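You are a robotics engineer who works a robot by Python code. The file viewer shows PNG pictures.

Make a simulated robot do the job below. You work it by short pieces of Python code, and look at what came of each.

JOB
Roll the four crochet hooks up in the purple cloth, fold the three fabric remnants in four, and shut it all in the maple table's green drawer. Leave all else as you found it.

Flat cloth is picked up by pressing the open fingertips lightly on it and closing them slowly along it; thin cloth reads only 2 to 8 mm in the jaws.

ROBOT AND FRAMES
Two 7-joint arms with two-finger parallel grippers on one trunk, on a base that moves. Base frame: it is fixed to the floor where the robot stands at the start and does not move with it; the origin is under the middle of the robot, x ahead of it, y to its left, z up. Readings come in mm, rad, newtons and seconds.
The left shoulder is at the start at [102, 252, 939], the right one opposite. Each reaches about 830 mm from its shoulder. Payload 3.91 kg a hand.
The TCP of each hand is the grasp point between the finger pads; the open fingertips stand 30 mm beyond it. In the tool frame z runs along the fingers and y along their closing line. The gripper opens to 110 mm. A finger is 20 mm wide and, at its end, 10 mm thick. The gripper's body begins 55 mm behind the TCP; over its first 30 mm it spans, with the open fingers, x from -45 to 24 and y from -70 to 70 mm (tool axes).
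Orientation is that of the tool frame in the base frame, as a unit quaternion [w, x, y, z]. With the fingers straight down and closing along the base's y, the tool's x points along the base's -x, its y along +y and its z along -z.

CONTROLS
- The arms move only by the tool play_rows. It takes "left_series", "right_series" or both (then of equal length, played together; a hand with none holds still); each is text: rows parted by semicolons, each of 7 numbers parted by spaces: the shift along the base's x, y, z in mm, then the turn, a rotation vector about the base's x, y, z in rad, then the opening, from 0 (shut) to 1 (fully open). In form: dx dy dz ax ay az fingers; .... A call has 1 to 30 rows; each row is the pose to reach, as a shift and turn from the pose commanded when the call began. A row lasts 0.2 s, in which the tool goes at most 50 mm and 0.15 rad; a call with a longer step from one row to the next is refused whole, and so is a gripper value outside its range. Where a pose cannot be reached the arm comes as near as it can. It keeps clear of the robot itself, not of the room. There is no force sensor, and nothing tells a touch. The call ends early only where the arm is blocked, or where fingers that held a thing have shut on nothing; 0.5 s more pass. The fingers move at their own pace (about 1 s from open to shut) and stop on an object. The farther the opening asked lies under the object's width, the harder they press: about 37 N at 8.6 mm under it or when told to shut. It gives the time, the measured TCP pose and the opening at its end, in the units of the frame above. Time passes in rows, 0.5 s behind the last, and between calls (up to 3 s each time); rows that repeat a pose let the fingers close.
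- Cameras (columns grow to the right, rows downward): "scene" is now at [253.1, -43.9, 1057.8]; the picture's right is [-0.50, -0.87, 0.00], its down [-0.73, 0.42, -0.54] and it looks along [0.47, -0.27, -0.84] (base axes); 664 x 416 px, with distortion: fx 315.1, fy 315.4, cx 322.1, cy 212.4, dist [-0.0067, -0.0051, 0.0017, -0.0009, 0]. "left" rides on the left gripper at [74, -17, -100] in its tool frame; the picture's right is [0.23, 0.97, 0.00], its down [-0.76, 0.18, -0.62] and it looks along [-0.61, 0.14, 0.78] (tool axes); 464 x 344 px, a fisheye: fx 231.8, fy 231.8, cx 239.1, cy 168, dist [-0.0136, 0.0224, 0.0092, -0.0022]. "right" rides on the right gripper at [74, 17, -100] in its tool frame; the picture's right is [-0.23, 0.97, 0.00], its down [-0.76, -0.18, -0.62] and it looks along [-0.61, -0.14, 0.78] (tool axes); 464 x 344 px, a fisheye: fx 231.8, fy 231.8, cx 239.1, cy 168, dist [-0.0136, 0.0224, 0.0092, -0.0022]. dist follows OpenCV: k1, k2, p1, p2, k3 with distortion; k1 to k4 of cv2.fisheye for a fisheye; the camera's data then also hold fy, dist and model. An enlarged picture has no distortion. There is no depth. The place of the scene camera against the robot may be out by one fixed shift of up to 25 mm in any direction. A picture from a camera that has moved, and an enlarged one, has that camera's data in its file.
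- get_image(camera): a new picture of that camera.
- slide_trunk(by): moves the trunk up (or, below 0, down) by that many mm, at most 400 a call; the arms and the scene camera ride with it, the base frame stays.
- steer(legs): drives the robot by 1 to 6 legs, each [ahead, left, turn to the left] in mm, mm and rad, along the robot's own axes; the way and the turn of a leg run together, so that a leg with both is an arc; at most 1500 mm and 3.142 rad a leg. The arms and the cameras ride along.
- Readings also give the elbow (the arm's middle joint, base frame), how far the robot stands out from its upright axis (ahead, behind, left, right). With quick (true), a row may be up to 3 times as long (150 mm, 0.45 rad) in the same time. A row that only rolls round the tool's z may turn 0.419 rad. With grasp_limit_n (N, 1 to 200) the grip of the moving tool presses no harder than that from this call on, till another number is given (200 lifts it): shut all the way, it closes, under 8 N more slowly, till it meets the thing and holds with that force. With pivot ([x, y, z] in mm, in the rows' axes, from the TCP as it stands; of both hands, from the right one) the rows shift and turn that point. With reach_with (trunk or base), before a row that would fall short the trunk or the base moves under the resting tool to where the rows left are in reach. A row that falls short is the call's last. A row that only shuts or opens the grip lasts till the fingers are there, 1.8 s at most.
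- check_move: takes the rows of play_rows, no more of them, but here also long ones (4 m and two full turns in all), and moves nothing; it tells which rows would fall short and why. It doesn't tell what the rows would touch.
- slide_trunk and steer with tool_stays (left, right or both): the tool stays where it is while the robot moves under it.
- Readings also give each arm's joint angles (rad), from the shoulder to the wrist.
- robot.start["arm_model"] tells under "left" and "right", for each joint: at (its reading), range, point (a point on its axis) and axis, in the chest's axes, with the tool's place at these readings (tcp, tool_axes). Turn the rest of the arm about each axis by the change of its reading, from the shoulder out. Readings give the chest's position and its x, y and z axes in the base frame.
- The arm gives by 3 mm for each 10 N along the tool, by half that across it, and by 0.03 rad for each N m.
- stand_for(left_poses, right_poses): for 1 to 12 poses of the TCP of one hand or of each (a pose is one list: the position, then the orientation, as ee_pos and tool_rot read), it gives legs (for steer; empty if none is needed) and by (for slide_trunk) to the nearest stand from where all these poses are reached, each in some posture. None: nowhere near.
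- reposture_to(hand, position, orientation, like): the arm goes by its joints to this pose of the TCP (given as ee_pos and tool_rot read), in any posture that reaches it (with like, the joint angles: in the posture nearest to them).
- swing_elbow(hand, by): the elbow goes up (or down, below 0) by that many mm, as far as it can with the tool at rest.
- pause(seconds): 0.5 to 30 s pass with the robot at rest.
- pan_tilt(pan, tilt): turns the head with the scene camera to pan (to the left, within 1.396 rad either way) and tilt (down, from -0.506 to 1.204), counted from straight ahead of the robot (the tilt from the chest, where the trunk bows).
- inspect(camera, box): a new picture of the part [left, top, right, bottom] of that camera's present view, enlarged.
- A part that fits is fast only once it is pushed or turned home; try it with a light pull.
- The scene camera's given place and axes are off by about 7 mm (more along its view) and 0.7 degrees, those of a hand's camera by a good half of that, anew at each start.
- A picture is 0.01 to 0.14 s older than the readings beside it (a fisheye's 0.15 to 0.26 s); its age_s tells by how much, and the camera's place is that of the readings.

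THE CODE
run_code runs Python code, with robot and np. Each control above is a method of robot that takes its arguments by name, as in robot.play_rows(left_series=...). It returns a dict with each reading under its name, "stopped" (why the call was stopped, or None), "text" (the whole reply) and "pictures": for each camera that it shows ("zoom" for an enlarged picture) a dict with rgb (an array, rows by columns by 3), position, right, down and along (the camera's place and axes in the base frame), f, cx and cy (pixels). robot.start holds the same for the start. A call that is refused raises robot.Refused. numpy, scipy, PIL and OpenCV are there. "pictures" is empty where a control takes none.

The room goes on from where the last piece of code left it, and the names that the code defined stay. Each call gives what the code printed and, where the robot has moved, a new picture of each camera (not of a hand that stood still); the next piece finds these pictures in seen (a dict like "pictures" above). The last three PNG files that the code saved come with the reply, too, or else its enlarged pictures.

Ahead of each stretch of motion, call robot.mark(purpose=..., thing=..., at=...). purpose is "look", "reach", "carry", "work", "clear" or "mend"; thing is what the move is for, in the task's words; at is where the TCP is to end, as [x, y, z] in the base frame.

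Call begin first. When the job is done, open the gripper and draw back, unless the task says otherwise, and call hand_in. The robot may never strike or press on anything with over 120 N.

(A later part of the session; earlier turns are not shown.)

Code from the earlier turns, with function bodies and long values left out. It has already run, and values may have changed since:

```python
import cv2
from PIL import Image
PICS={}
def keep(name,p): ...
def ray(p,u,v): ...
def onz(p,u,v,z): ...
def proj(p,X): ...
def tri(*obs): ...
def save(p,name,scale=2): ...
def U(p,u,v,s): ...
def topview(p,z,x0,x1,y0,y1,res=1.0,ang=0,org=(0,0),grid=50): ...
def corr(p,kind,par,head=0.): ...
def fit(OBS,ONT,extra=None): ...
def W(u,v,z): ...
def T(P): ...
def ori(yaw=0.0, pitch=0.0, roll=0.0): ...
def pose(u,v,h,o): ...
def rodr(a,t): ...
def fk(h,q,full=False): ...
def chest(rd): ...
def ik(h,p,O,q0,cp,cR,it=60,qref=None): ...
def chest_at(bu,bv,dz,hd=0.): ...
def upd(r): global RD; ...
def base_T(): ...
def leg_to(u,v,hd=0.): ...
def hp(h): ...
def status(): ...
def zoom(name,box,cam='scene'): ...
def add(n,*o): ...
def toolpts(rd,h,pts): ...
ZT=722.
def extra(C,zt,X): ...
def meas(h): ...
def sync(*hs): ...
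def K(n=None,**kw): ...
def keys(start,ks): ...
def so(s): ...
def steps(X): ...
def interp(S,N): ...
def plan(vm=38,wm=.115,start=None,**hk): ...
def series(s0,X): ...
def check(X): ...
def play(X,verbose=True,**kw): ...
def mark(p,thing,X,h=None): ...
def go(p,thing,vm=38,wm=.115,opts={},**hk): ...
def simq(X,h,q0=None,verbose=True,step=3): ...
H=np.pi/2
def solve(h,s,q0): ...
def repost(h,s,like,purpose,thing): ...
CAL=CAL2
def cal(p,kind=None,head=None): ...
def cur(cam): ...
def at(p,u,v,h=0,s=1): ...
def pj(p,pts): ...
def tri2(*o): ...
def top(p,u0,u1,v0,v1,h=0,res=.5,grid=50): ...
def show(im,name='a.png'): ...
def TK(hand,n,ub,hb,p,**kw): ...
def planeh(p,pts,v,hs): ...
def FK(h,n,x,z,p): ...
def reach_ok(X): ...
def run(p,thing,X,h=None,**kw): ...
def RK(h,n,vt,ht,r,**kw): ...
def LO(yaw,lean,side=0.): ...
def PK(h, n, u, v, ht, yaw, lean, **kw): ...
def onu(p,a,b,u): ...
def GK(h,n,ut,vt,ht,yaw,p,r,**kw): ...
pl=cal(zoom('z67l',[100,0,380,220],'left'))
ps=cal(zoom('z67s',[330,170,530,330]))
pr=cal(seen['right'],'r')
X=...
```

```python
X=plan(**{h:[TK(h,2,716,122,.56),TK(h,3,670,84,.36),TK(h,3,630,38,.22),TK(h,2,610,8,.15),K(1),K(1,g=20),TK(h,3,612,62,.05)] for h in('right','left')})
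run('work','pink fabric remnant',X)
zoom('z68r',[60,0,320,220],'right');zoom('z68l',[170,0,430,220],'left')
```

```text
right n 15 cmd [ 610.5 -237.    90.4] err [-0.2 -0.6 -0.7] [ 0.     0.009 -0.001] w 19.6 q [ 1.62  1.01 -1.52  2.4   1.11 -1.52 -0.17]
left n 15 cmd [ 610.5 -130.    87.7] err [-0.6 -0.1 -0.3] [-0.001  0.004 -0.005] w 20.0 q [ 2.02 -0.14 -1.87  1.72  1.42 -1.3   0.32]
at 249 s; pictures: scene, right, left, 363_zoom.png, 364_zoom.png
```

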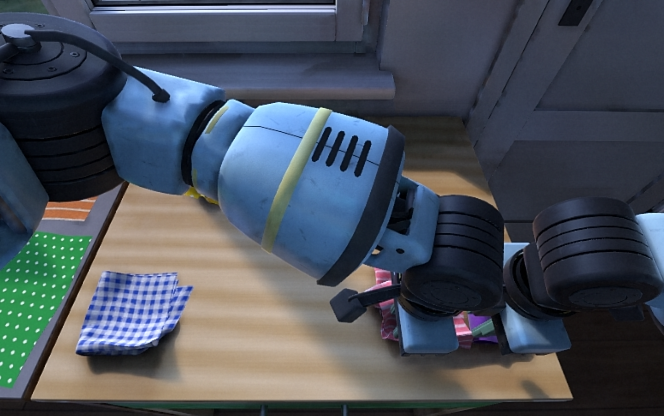

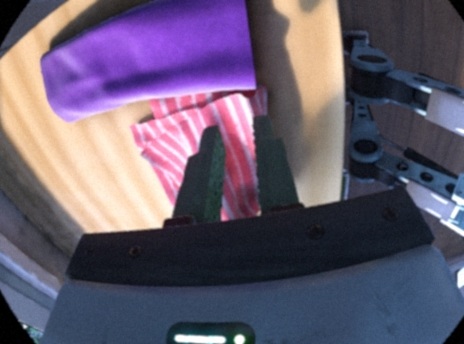

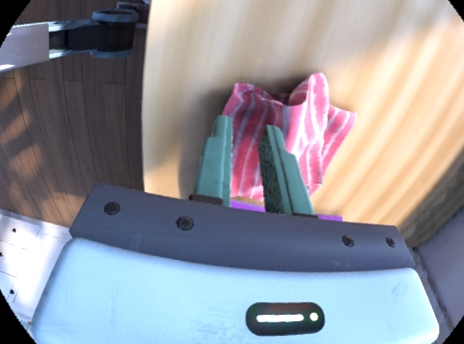

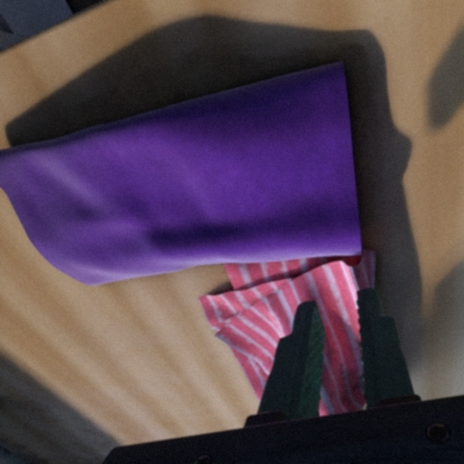

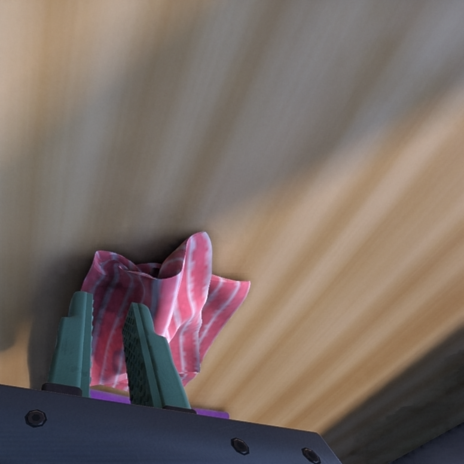

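```python
X=plan(left=[K(6,u=660,v=70,h=120,pitch=0)],right=[K(6,u=680,v=-345,h=120,pitch=0)])
run('clear','pink fabric remnant',X)
zoom('z69s',[345,255,515,365]);zoom('z69l',[140,100,340,250],'left');zoom('z69r',[140,100,340,250],'right')
```

```text
left n 6 cmd [660.  70. 120.] err [-0.6 -0.1 -0.4] [-0.003 -0.    -0.   ] w 20.0 q [ 2.16  0.48 -1.92  2.1   1.48 -1.26  0.04]
right n 6 cmd [ 680. -345.  120.] err [-0.3 -0.5 -0.4] [0.002 0.011 0.005] w 19.6 q [ 1.73  1.23 -1.44  2.15  1.36 -1.46 -0.64]
at 251 s; pictures: scene, right, left, 368_zoom.png, 369_zoom.png, 370_zoom.png
```

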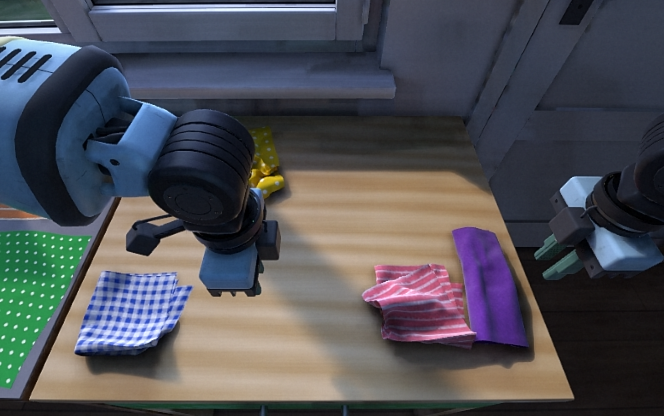

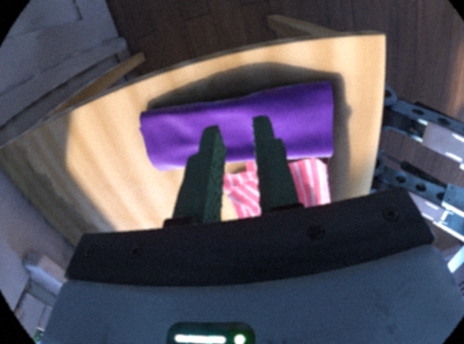

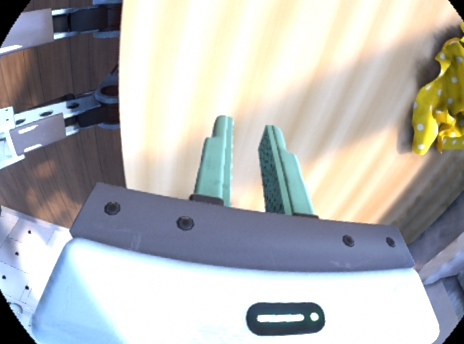

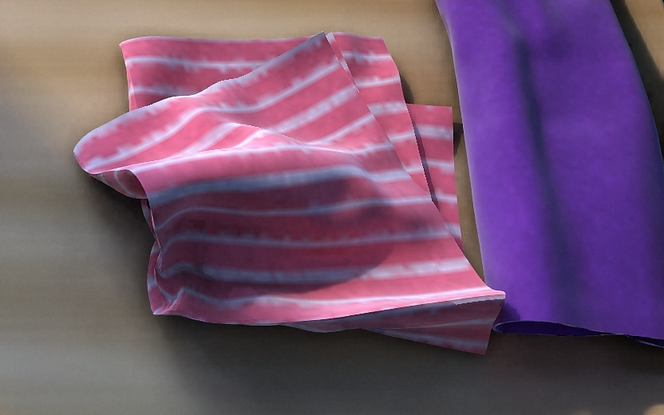

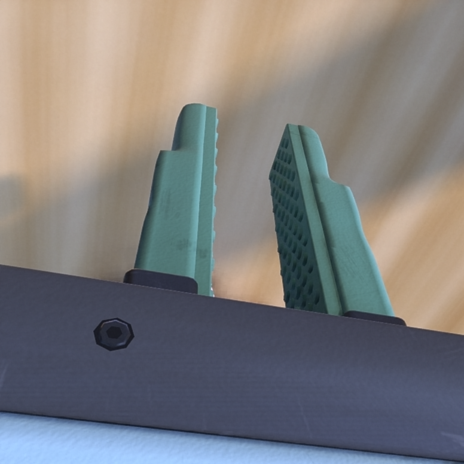

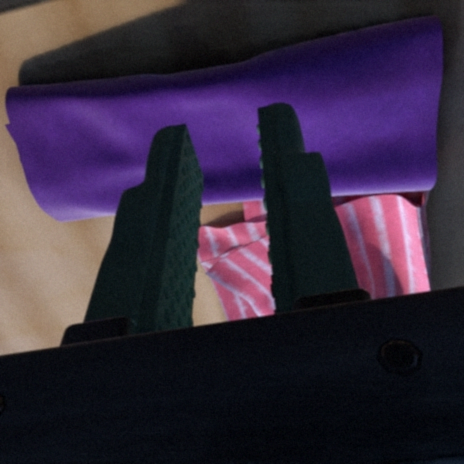

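```python
X=plan(left=[PK('left',7,672,-45,45,-H,.55,g=40)])
run('mend','pink fabric remnant',X)
zl=cal(zoom('z70l',[120,30,400,230],'left'))
show(top(cal(PICS['z69s']),560,760,-300,-60,0,.3,20),'b.png');Image.fromarray(cv2.resize(PICS['z70l']['rgb'],None,fx=2,fy=2,interpolation=cv2.INTER_CUBIC)).save('a.png')
```

```text
left n 7 cmd [672. -37.  71.] err [-0.5 -0.1 -0.2] [-0.001 -0.003  0.004] w 40.0 q [ 1.87  0.46 -1.84  1.94  1.28 -0.76 -0.04]
at 253 s; pictures: scene, left, b.png, a.png
```

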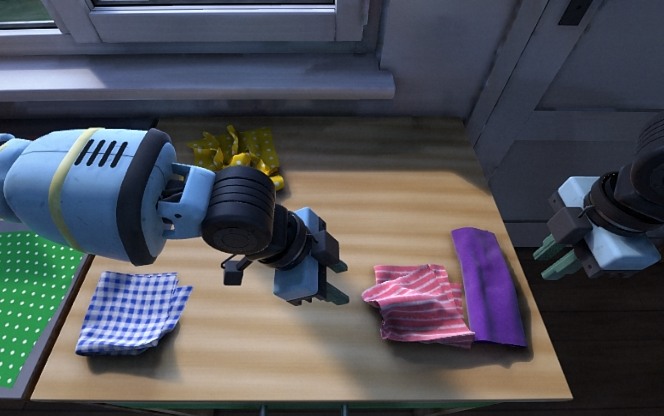

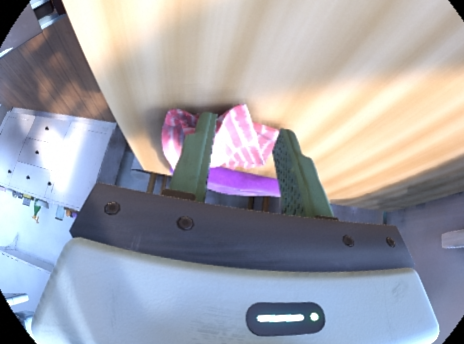

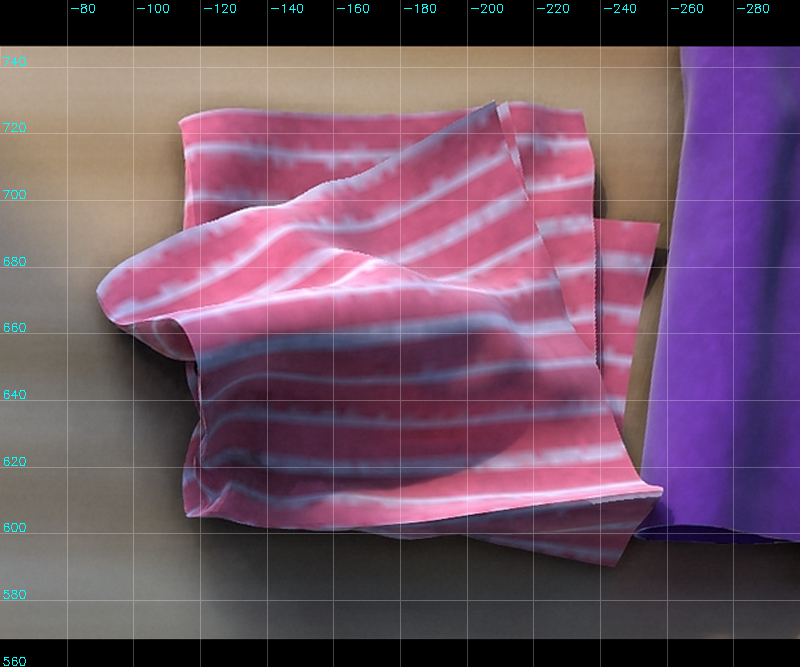

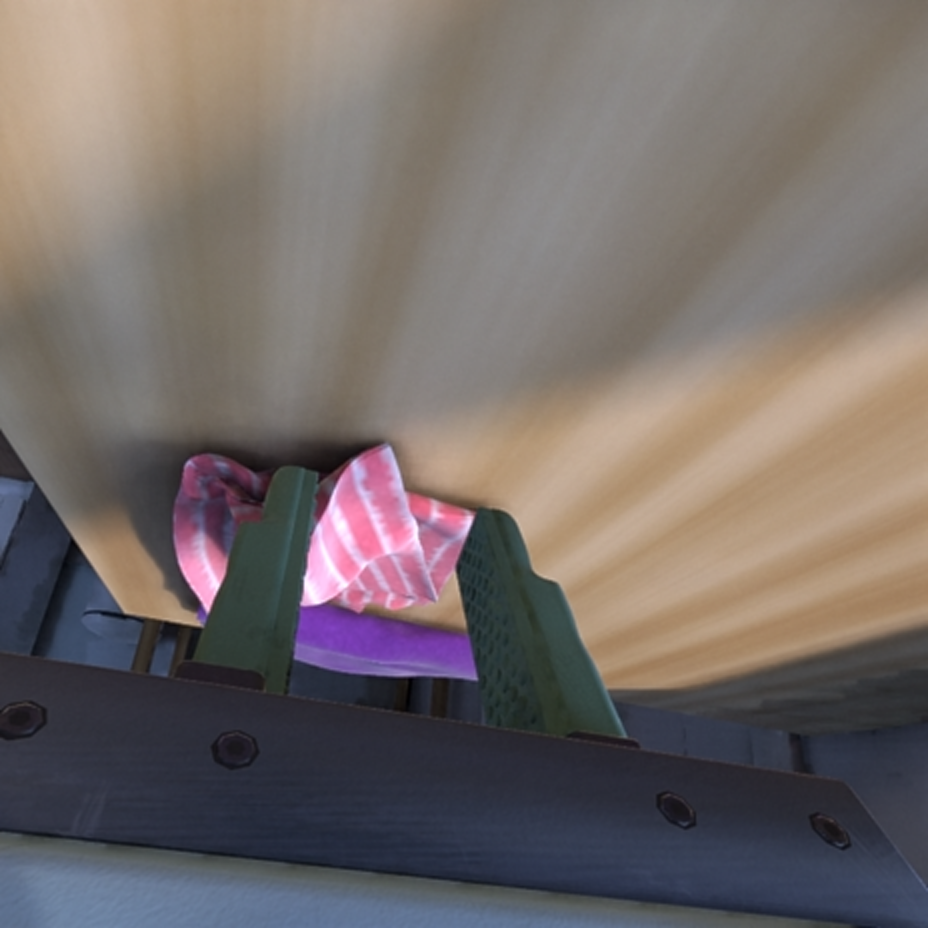

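```python
zs=cal(PICS['z69s']);z=cal(PICS['z70l'])
print(tri2((zs,74,152),(z,194,222)),tri2((zs,121,43),(z,237,256)),tri2((zs,325,33),(z,217,300)))
X=plan(left=[PK('left',3,672,-88,22,-H,.25,g=44),PK('left',3,672,-90,0,-H,.12),K(5,g=9),K(1,g=0)])
run('mend','pink fabric remnant',X,grasp_limit_n=10)
zoom('z71l',[130,30,350,220],'left')
```

```text
(array([675.5, -90.2,  -8.1]), array([0.2, 0.2])) (array([ 720.5, -114.6,   -1.8]), array([3.9, 3.9])) (array([ 729.2, -209.7,   -2.1]), array([0.7, 0.7]))
left n 12 cmd [672.  -95.3  26.6] err [ 0.1 -0.1 -0.3] [ 0.    -0.003 -0.   ] w 2.4 q [ 1.89  0.03 -1.91  1.6   1.36 -1.12  0.06]
at 257 s; pictures: scene, left, 378_zoom.png
```

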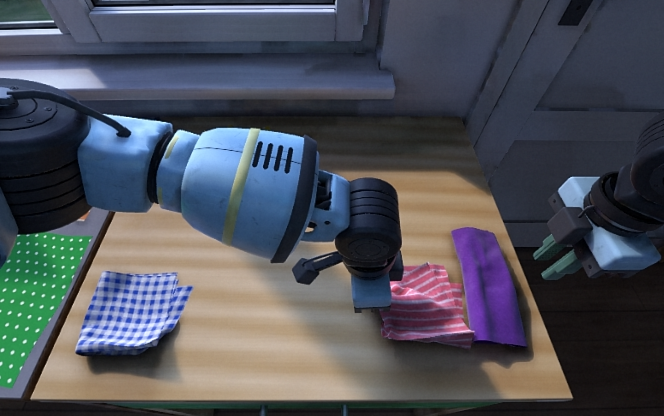

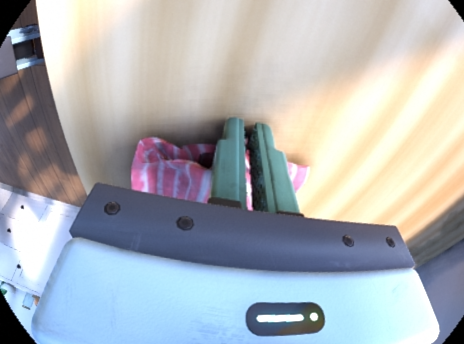

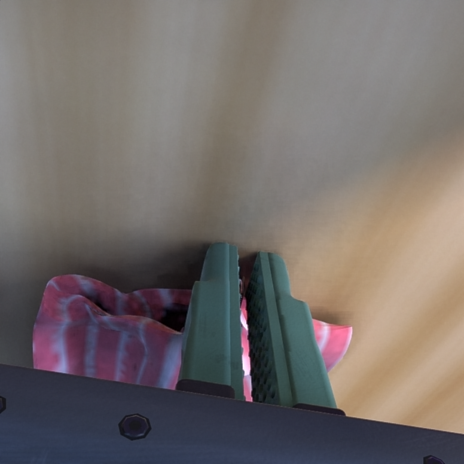

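```python
X=plan(left=[K(2,u=680,v=-101,h=52,roll=0,yaw=-1.72),K(3,u=714,v=-122,h=50,yaw=-2.1),K(2,u=722,v=-123,h=33,yaw=-2.2)])
run('mend','pink fabric remnant',X)
zoom('z72l',[60,30,350,220],'left');zoom('z72s',[345,255,515,365])
```

```text
left n 7 cmd [ 722. -123.   33.] err [ 0.1  0.1 -0.6] [ 0.003 -0.003  0.   ] w 2.4 q [ 1.91 -0.15 -1.92  1.25  1.52 -1.22 -0.76]
at 259 s; pictures: scene, left, 382_zoom.png, 383_zoom.png
```

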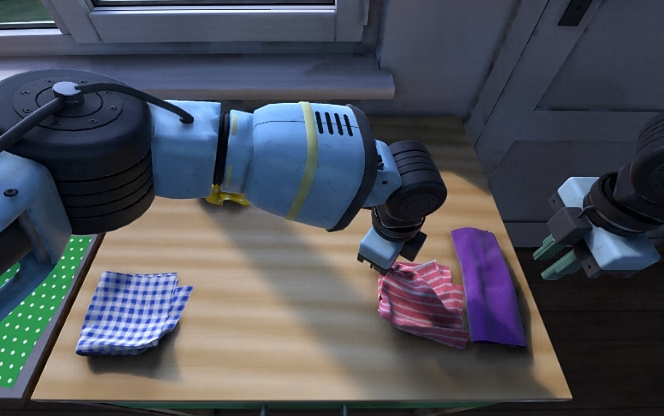

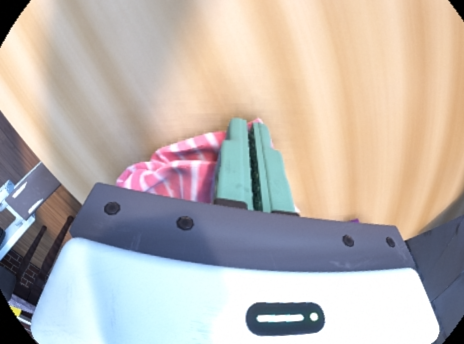

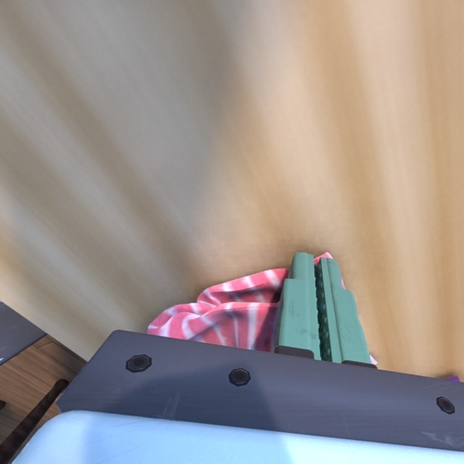

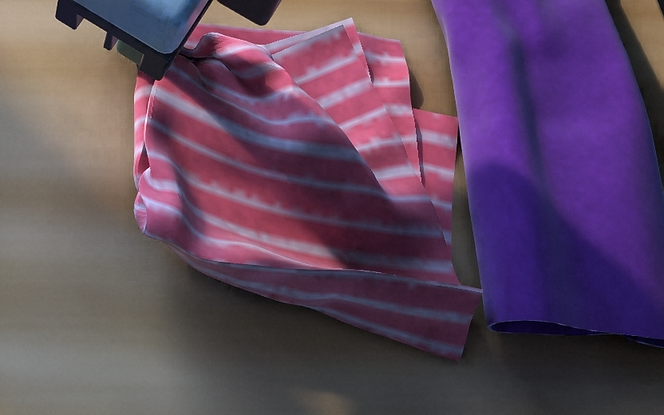

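```python
X=plan(left=[K(3,u=700,v=-112,h=105,yaw=-1.9),K(3,u=665,v=-90,h=175,yaw=-H)])
run('mend','pink fabric remnant',X)
zoom('z73l',[100,30,380,240],'left');zoom('z73s',[330,215,530,375]);zoom('z73r',[120,100,380,250],'right')
```

```text
left n 6 cmd [665. -90. 175.] err [-0.4 -0.  -0. ] [-0.001  0.003  0.001] w 2.4 q [ 2.17  0.02 -1.76  1.72  1.65 -1.38  0.11]
at 261 s; pictures: scene, left, 387_zoom.png, 388_zoom.png, 389_zoom.png
```

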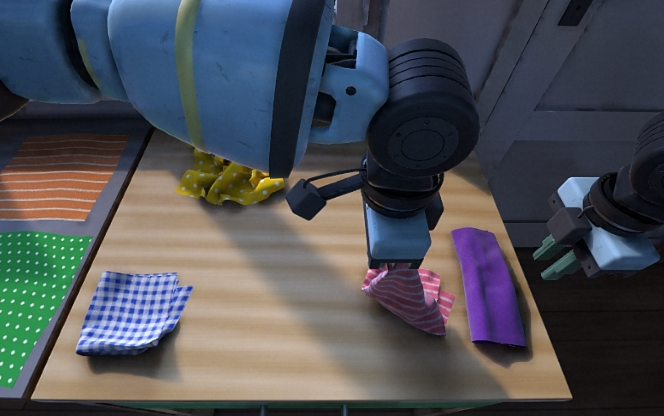

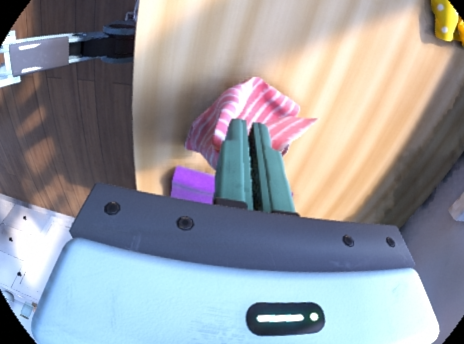

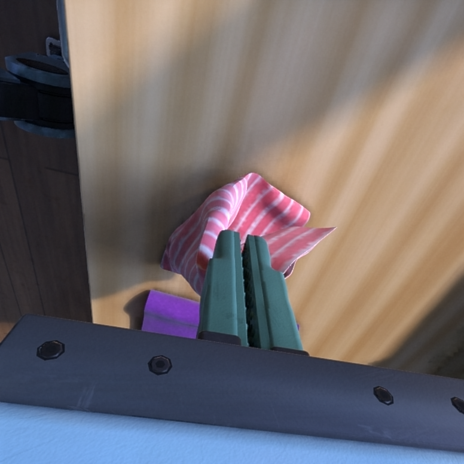

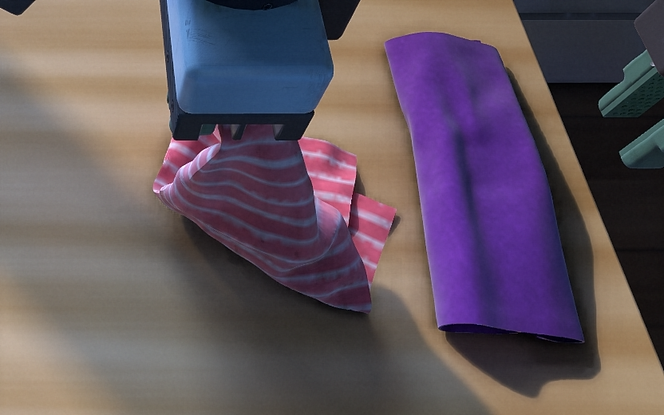

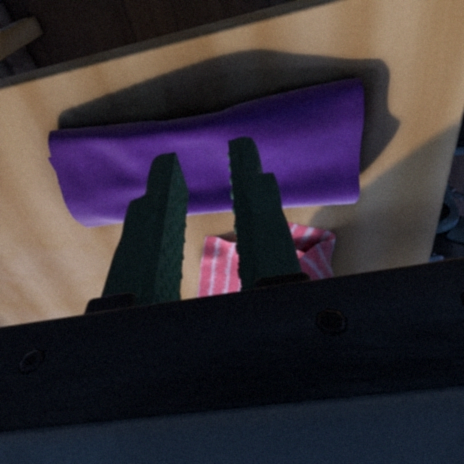

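```python
status()
ps=cur('scene'); pl=cur('left'); pr=cur('right')
from PIL import Image
Image.fromarray(ps['rgb']).resize((1328,832)).save('s.png')
Image.fromarray(pl['rgb']).resize((928,688)).save('l.png')
Image.fromarray(pr['rgb']).resize((928,688)).save('r.png')
```

```text
t 260.6 stopped None base [265.836 -18.436   0.004] chest [284.1, -143.1, 1124.3] out [470.0, 300.0, 310.0, 620.0]
left [664.6 -90.  175. ] yaw,pitch,roll [-1.571  0.003  0.001] w 2.4 q [2.175, 0.024, -1.756, 1.721, 1.646, -1.375, 0.106] elb [ 666.  213. 1144.]
right [ 679.8 -345.3  119.3] yaw,pitch,roll [1.573 0.002 0.006] w 19.6 q [1.723, 1.218, -1.443, 2.136, 1.363, -1.461, -0.648] elb [ 473. -572. 1070.]
at 261 s; pictures: s.png, l.png, r.png
```

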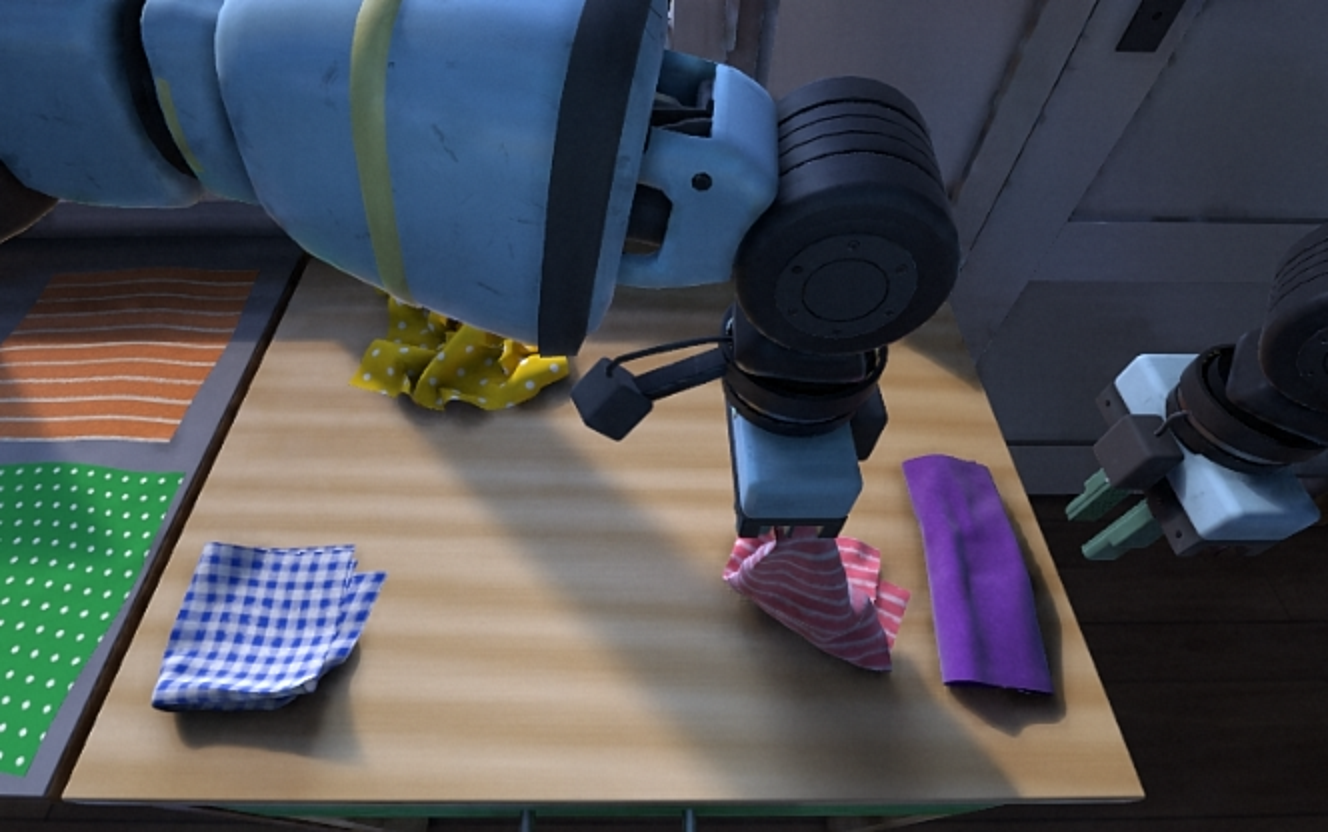

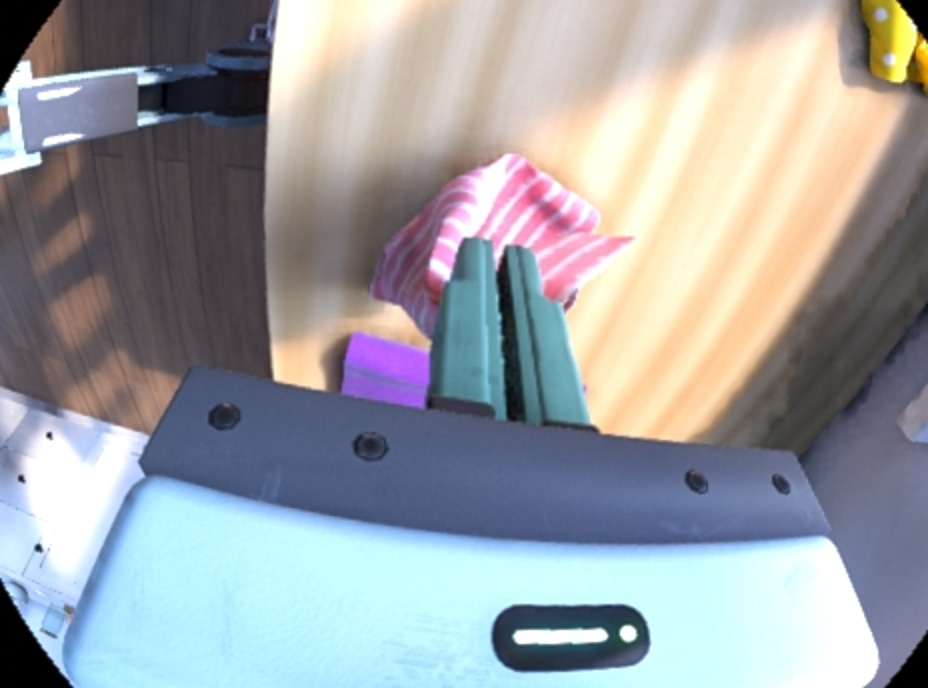

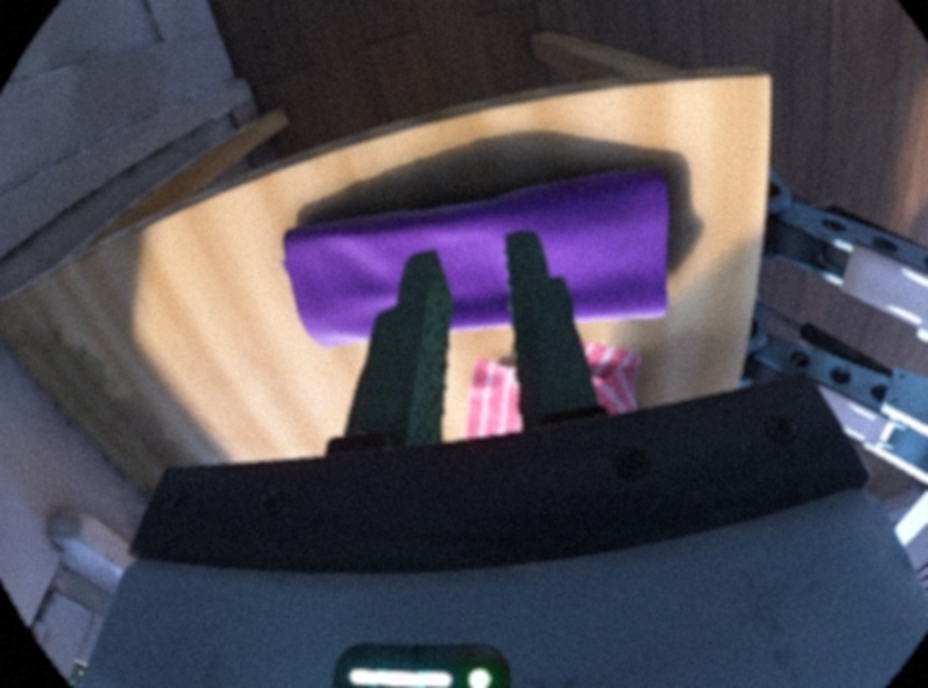

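```python
z=zoom('z74l',[170,60,340,190],'left')
p=PICS['z74l']
print(p['rgb'].shape)
Image.fromarray(p['rgb']).save('zl.png')
z2=zoom('z74s',[340,240,480,350],'scene')
Image.fromarray(PICS['z74s']['rgb']).save('zs.png')
for hh in (0,20,40,60,80,100,120):
    q=at(pl,317,118.5,hh); print(hh,np.round(q,1), np.round(np.linalg.norm(np.array([q[0],q[1],hh])-np.array([665,-90,150])),1))
```

```text
(464, 464, 3)
0 [ 778.3 -123.2   -0. ] 190.9
20 [ 768.7 -115.5   20. ] 168.2
40 [ 759.2 -107.8   40. ] 145.9
60 [ 749.6 -100.    60. ] 123.9
80 [740.1 -92.3  80. ] 102.7
100 [730.5 -84.6 100. ] 82.6
120 [721.  -76.9 120. ] 64.9
at 261 s; pictures: zl.png, zs.png
```

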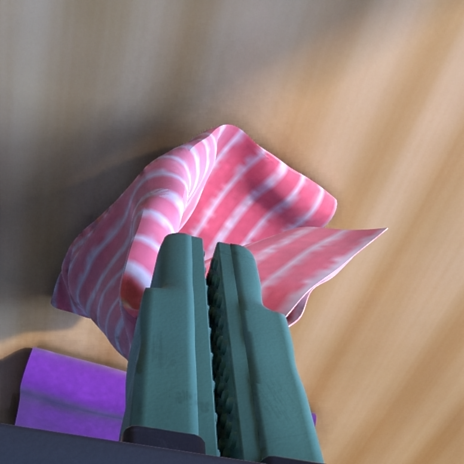

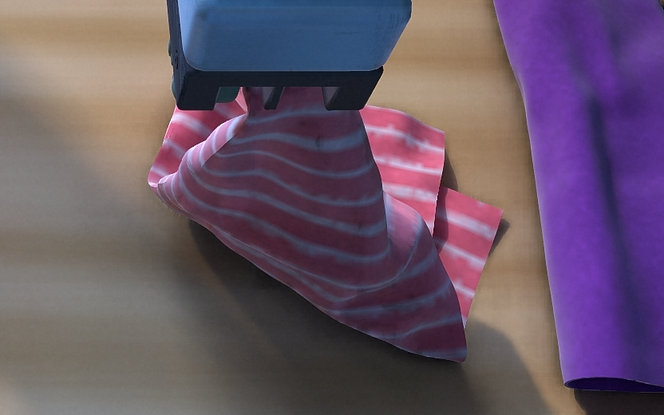

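```python
pL=PICS['z74l']; pS=PICS['z74s']
for n,xy in dict(F1end=(335,203),F1end2=(326,225),apex=(225,126),nearR=(54,302)).items():
    print(n,[np.round(at(pL,*xy,h),0) for h in (0,10,20)])
for n,xy in dict(F1vis=(176,110),apex=(150,180),nearR=(465,360),A=(443,131),B=(502,208),Aedge=(365,108),Bedge=(446,188)).items():
    print(n,[np.round(at(pS,*xy,h),0) for h in (0,10,20)])
print(tri2((pL,225,126),(pS,150,180)))
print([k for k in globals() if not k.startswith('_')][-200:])
```

```text
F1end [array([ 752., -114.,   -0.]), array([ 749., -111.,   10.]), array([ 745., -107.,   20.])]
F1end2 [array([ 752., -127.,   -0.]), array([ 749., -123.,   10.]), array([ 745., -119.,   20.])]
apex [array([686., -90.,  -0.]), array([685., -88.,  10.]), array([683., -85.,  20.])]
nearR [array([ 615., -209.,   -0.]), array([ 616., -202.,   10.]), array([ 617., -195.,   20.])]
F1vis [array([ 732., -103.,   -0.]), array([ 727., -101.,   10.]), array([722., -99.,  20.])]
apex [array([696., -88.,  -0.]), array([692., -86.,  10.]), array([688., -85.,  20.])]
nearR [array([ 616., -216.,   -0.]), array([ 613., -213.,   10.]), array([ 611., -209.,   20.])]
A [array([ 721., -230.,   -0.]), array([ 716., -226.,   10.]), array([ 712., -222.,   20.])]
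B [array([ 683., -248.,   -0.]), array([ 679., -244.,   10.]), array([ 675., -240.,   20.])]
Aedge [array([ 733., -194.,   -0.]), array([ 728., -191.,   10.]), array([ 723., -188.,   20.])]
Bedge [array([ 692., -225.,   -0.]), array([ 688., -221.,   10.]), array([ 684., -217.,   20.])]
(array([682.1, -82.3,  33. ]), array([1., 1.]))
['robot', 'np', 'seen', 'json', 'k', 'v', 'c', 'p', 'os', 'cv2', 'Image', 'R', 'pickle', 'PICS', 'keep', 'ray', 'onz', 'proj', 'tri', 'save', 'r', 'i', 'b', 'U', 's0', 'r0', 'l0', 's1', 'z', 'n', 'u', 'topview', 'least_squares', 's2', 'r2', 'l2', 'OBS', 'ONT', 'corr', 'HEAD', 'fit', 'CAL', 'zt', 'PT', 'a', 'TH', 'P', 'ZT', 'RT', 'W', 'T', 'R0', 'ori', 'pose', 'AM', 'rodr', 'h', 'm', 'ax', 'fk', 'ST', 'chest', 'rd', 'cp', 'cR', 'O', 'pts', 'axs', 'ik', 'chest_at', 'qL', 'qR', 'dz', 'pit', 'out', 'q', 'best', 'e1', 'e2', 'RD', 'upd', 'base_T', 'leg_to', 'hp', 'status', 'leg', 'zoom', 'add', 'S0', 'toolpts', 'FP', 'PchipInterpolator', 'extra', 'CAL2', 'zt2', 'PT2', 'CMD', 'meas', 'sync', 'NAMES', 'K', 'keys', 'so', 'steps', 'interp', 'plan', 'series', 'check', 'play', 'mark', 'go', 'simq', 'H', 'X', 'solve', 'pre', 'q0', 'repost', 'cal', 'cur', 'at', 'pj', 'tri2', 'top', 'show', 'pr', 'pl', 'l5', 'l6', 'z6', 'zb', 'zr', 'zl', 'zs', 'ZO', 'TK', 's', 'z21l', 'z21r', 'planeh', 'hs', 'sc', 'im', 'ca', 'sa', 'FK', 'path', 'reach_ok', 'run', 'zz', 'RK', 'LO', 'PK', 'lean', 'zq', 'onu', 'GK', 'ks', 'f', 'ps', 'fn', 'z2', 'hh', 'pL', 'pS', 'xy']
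at 261 s; pictures: none, as the robot has not moved
```

```python
print([np.round(j['range'],2) for j in robot.start['arm_model']['left']['joints']] if 'joints' in robot.start['arm_model']['left'] else robot.start['arm_model']['left'])
X=plan(left=[K(3,u=610,v=-45,h=120),K(3,u=580,v=-20,h=52),K(2,g=32),K(3,u=590,v=-20,h=125,yaw=-1.25)],
       right=[K(11,u=670,v=-275,h=125,g=36)])
run('mend','pink remnant: lay it down to refold it',X,'left')
status()
```

```text
{'at': [2.12738, 0.21293, -1.47445, 2.09806, 1.49819, -1.69506, 1.87553], 'range': [[-1.15192, 2.96706], [-0.40143, 2.56563], [-2.56563, 2.56563], [0.03491, 2.51327], [-2.86234, 2.86234], [-2.00713, 2.00713], [-3.00197, 3.00197]], 'point': [[20.0, 182.0, 0.0], [20.0, 252.0, 0.0], [102.9, 273.1, 51.6], [300.0, 293.1, 177.6], [293.3, 190.8, 184.8], [229.1, -7.0, 165.3], [263.8, -6.9, 122.7]], 'axis': [[0.0, -1.0, 0.0], [-0.5283, 0.0, 0.849], [-0.8299, -0.2113, -0.5164], [0.5431, -0.0941, -0.8344], [0.3073, 0.947, 0.0932], [-0.7399, 0.2994, -0.6024], [-0.6319, -0.0022, 0.775]], 'slides': [False, False, False, False, False, False, False], 'tcp': [349.1, -6.6, 18.1], 'tool_axes': [[-0.775, -0.0007, -0.6319], [-0.002, 1.0, 0.0013], [0.6319, 0.0022, -0.775]]}
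left n 20 cmd [590. -20. 125.] err [-0.6  0.2  0.4] [ 0.001  0.    -0.004] w 32.4 q [ 2.1   0.19 -1.84  2.12  1.45 -1.32  0.68]
right n 20 cmd [ 670. -275.  125.] err [ 0.2 -0.5 -1.1] [0.002 0.004 0.002] w 35.6 q [ 1.76  1.06 -1.47  2.21  1.34 -1.52 -0.42]
t 270.4 stopped None base [265.836 -18.436   0.004] chest [284.4, -143.0, 1123.0] out [460.0, 300.0, 360.0, 590.0]
left [589.4 -19.8 125.4] yaw,pitch,roll [-1.249  0.    -0.004] w 32.4 q [2.101, 0.19, -1.845, 2.115, 1.452, -1.323, 0.684] elb [ 667.  270. 1115.]
right [ 670.2 -275.5  123.9] yaw,pitch,roll [1.573 0.004 0.002] w 35.6 q [1.758, 1.056, -1.471, 2.208, 1.342, -1.518, -0.417] elb [ 519. -545. 1058.]
at 270 s; pictures: scene, right, left
```

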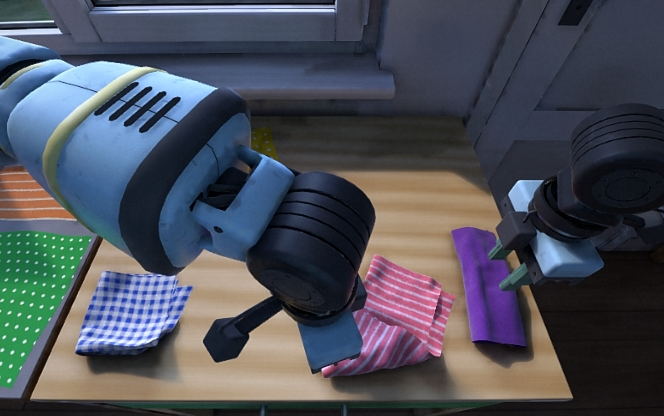

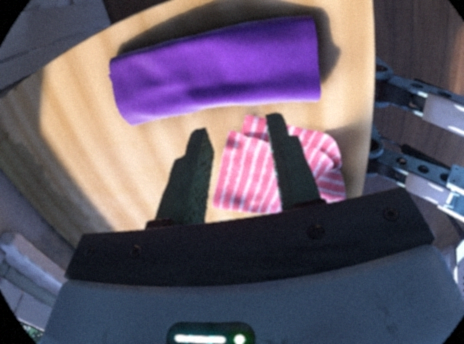

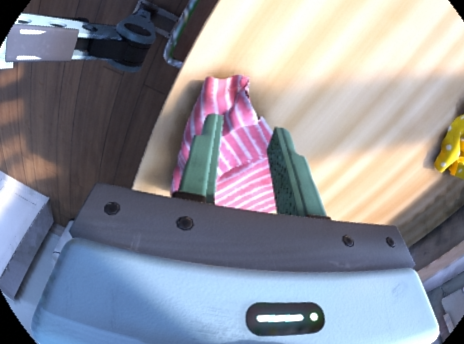

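```python
robot.mark(purpose='reach',thing='pink remnant corners',at=[float(x) for x in W(718,-215,ZT+60)])
r=robot.steer(legs=[leg_to(265,-103)])
upd(r); sync(); status()
z=zoom('z75s',[250,220,470,400],'scene')
p=cur('scene')
show(top(cal(p) if False else p,520,820,-330,30,0,0.5,50),'a.png')
```

```text
t 272.1 stopped None base [ 266.151 -102.84    -0.004] chest [249.8, -221.0, 1122.7] out [460.0, 300.0, 360.0, 590.0]
left [ 588.8 -106.8  124.7] yaw,pitch,roll [-1.258 -0.002 -0.004] w 32.4 q [2.101, 0.19, -1.847, 2.114, 1.452, -1.323, 0.679] elb [ 667.  183. 1115.]
right [ 668.1 -362.4  123.7] yaw,pitch,roll [1.566 0.004 0.002] w 35.6 q [1.758, 1.054, -1.471, 2.208, 1.342, -1.518, -0.415] elb [ 515. -630. 1057.]
at 272 s; pictures: scene, right, left, a.png
```

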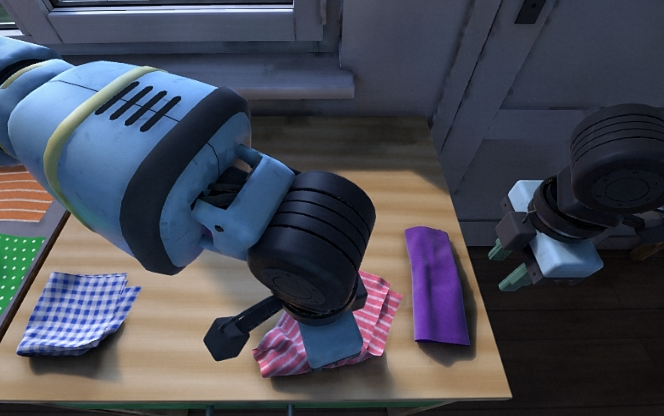

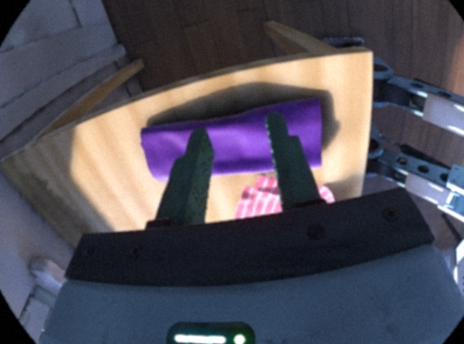

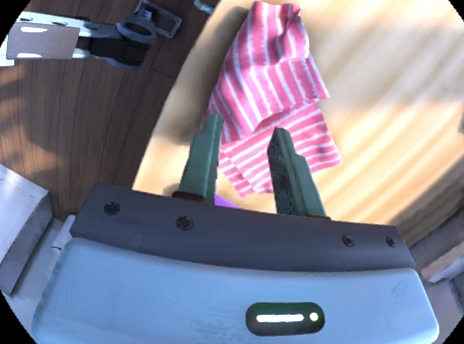

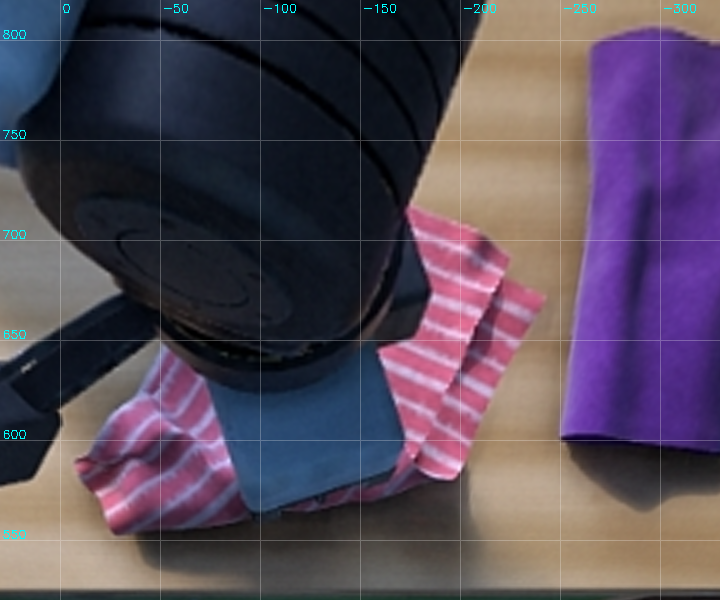

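```python
zoom('z76l',[170,0,380,210],'left')
zoom('z76s',[340,255,420,375],'scene')
a=PICS['z76l']['rgb']; b=PICS['z76s']['rgb']
Image.fromarray(a).resize((928,928),Image.BICUBIC).save('zl.png'); Image.fromarray(b).resize((b.shape[1]*2,b.shape[0]*2),Image.BICUBIC).save('zs.png')
print(a.shape,b.shape)
```

```text
(464, 464, 3) (415, 664, 3)
at 272 s; pictures: zl.png, zs.png
```

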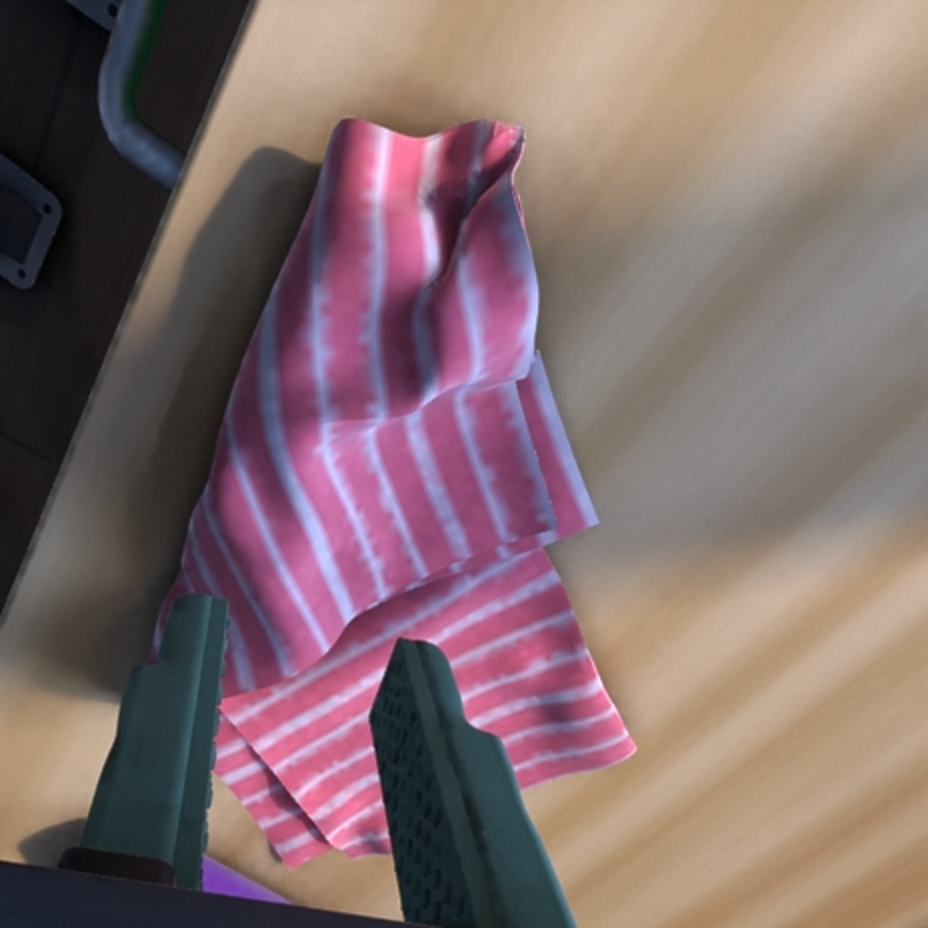

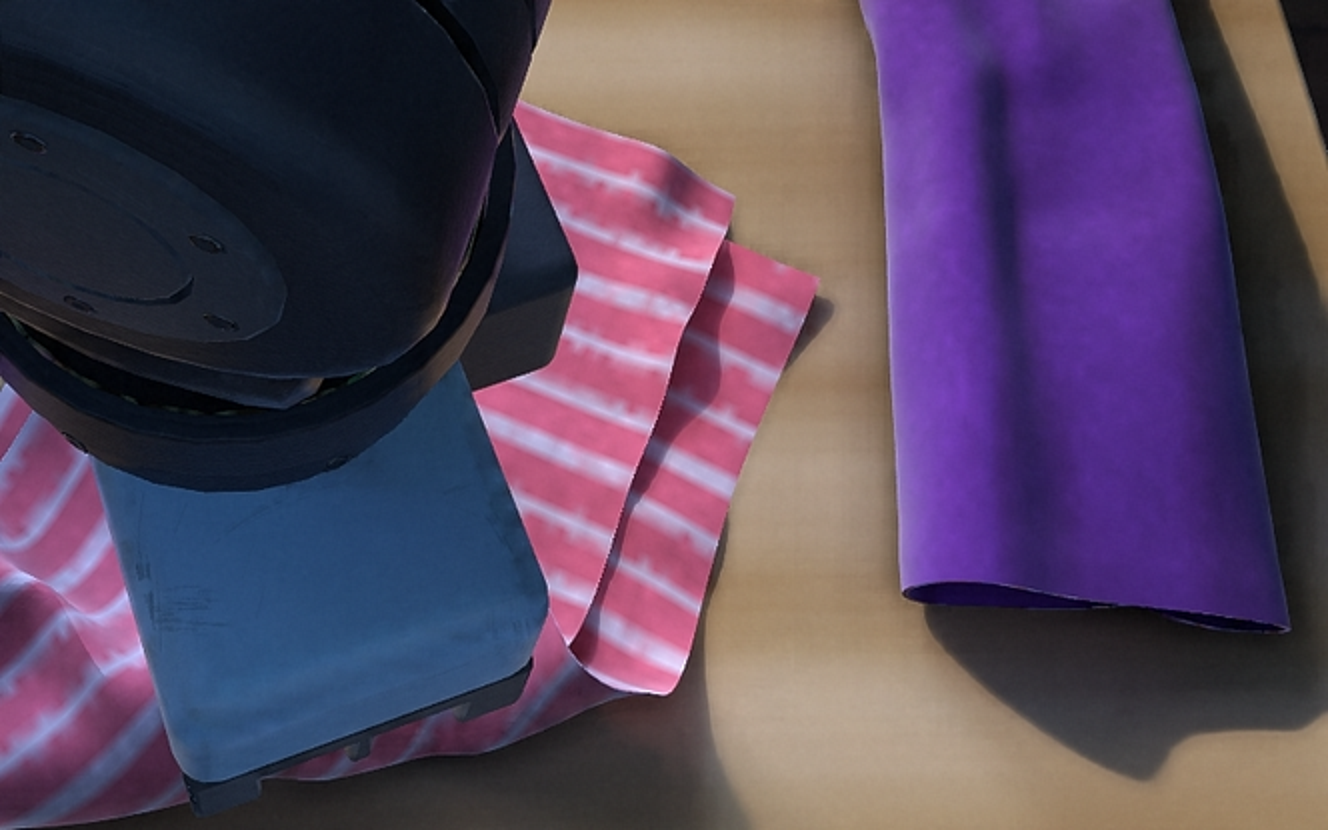

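```python
pL=PICS['z76l']; pS=PICS['z76s']
for n,xy in dict(Cup=(557,530),Clow=(598,523),F1top=(522,128),F1top2=(345,120),rip=(530,375),F1bot=(635,750),B=(291,868),A=(353,857)).items():
    print(n,[np.round(at(pL,xy[0]/2,xy[1]/2,h),0) for h in (0,10,20)])
for n,xy in dict(A=(733,197),B=(818,278),Aedge=(530,103),Along=(570,645),Bfold=(672,692)).items():
    print(n,[np.round(at(pS,xy[0]/2,xy[1]/2,h),0) for h in (0,5,10)])
print(tri2((pL,291/2,868/2),(pS,818/2,278/2)), tri2((pL,353/2,857/2),(pS,733/2,197/2)))
show(top(pL,520,780,-270,30,8,0.35,25))
```

```text
Cup [array([667., -71.,  -0.]), array([662., -70.,  10.]), array([657., -68.,  20.])]
Clow [array([676., -63.,  -0.]), array([671., -62.,  10.]), array([665., -61.,  20.])]
F1top [array([594.,  -6.,  -0.]), array([592.,  -8.,  10.]), array([590., -10.,  20.])]
F1top2 [array([558., -26.,  -0.]), array([558., -27.,  10.]), array([558., -28.,  20.])]
rip [array([631., -43.,  -0.]), array([627., -43.,  10.]), array([624., -43.,  20.])]
F1bot [array([ 753., -118.,   -0.]), array([ 744., -115.,   10.]), array([ 735., -111.,   20.])]
B [array([ 675., -240.,   -0.]), array([ 670., -231.,   10.]), array([ 664., -222.,   20.])]
A [array([ 694., -220.,   -0.]), array([ 688., -212.,   10.]), array([ 682., -204.,   20.])]
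A [array([ 703., -225.,   -0.]), array([ 701., -224.,    5.]), array([ 698., -223.,   10.])]
B [array([ 681., -244.,   -0.]), array([ 679., -242.,    5.]), array([ 677., -241.,   10.])]
Aedge [array([ 729., -175.,   -0.]), array([ 727., -174.,    5.]), array([ 724., -174.,   10.])]
Along [array([ 595., -174.,   -0.]), array([ 594., -174.,    5.]), array([ 593., -173.,   10.])]
Bfold [array([ 585., -196.,   -0.]), array([ 584., -195.,    5.]), array([ 583., -194.,   10.])]
(array([ 681.6, -245.9,   -7.2]), array([2.3, 2.3])) (array([ 704.2, -228.3,  -10.6]), array([2.9, 2.9]))
at 272 s; pictures: a.png
```

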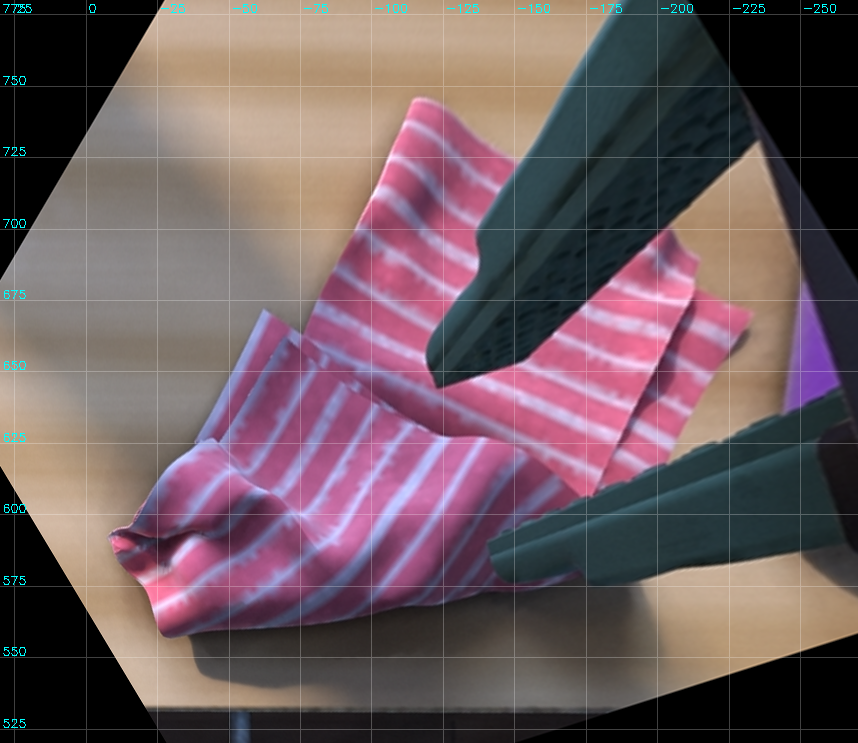

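```python
pc=cur('scene'); print(pc['position'], PICS['z76s']['position'], cal(PICS['z76s'],'scene')['position'], seen['scene']['position'])
print(PICS['z76s'].keys())
import dis
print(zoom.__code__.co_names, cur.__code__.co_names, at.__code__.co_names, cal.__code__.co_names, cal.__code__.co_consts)
pL=cal(PICS['z76l'],'left'); pS=cal(PICS['z76s'],'scene')
for n,xy in dict(Cup=(557,530),Clow=(598,523),F1top=(522,128),F1top2=(345,120),rip=(530,375),F1bot=(635,750),B=(291,868),A=(353,857)).items():
    print(n,[np.round(at(pL,xy[0]/2,xy[1]/2,h),0) for h in (0,10,20)])
for n,xy in dict(A=(733,197),B=(818,278),Aedge=(530,103),Along=(570,645),Bfold=(672,692)).items():
    print(n,[np.round(at(pS,xy[0]/2,xy[1]/2,h),0) for h in (0,5,10)])
print(tri2((pL,291/2,868/2),(pS,818/2,278/2)), tri2((pL,353/2,857/2),(pS,733/2,197/2)))
```

```text
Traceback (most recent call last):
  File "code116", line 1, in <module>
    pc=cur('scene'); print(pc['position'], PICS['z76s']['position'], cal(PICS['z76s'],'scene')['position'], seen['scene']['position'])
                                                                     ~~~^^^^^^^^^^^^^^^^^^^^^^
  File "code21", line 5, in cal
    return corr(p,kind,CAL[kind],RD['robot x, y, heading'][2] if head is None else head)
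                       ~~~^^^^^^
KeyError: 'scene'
at 272 s; pictures: none, as the robot has not moved
```

```python
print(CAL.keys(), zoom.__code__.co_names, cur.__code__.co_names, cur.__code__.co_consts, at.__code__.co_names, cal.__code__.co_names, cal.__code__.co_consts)
pc=cur('scene'); print(pc['position'], PICS['z76s']['position'], seen['scene']['position'])
print(PICS['z76s'].keys())
pc=cur('left'); print(pc['position'], PICS['z76l']['position'], seen['left']['position'])
```

```text
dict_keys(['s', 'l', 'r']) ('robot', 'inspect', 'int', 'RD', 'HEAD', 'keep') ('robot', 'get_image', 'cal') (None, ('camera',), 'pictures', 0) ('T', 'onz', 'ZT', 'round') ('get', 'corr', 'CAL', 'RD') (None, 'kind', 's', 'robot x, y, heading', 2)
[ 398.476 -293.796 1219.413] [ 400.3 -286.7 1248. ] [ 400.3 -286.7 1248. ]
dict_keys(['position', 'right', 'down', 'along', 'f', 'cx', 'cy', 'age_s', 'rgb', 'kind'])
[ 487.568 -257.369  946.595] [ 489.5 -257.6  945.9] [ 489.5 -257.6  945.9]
at 272 s; pictures: none, as the robot has not moved
```

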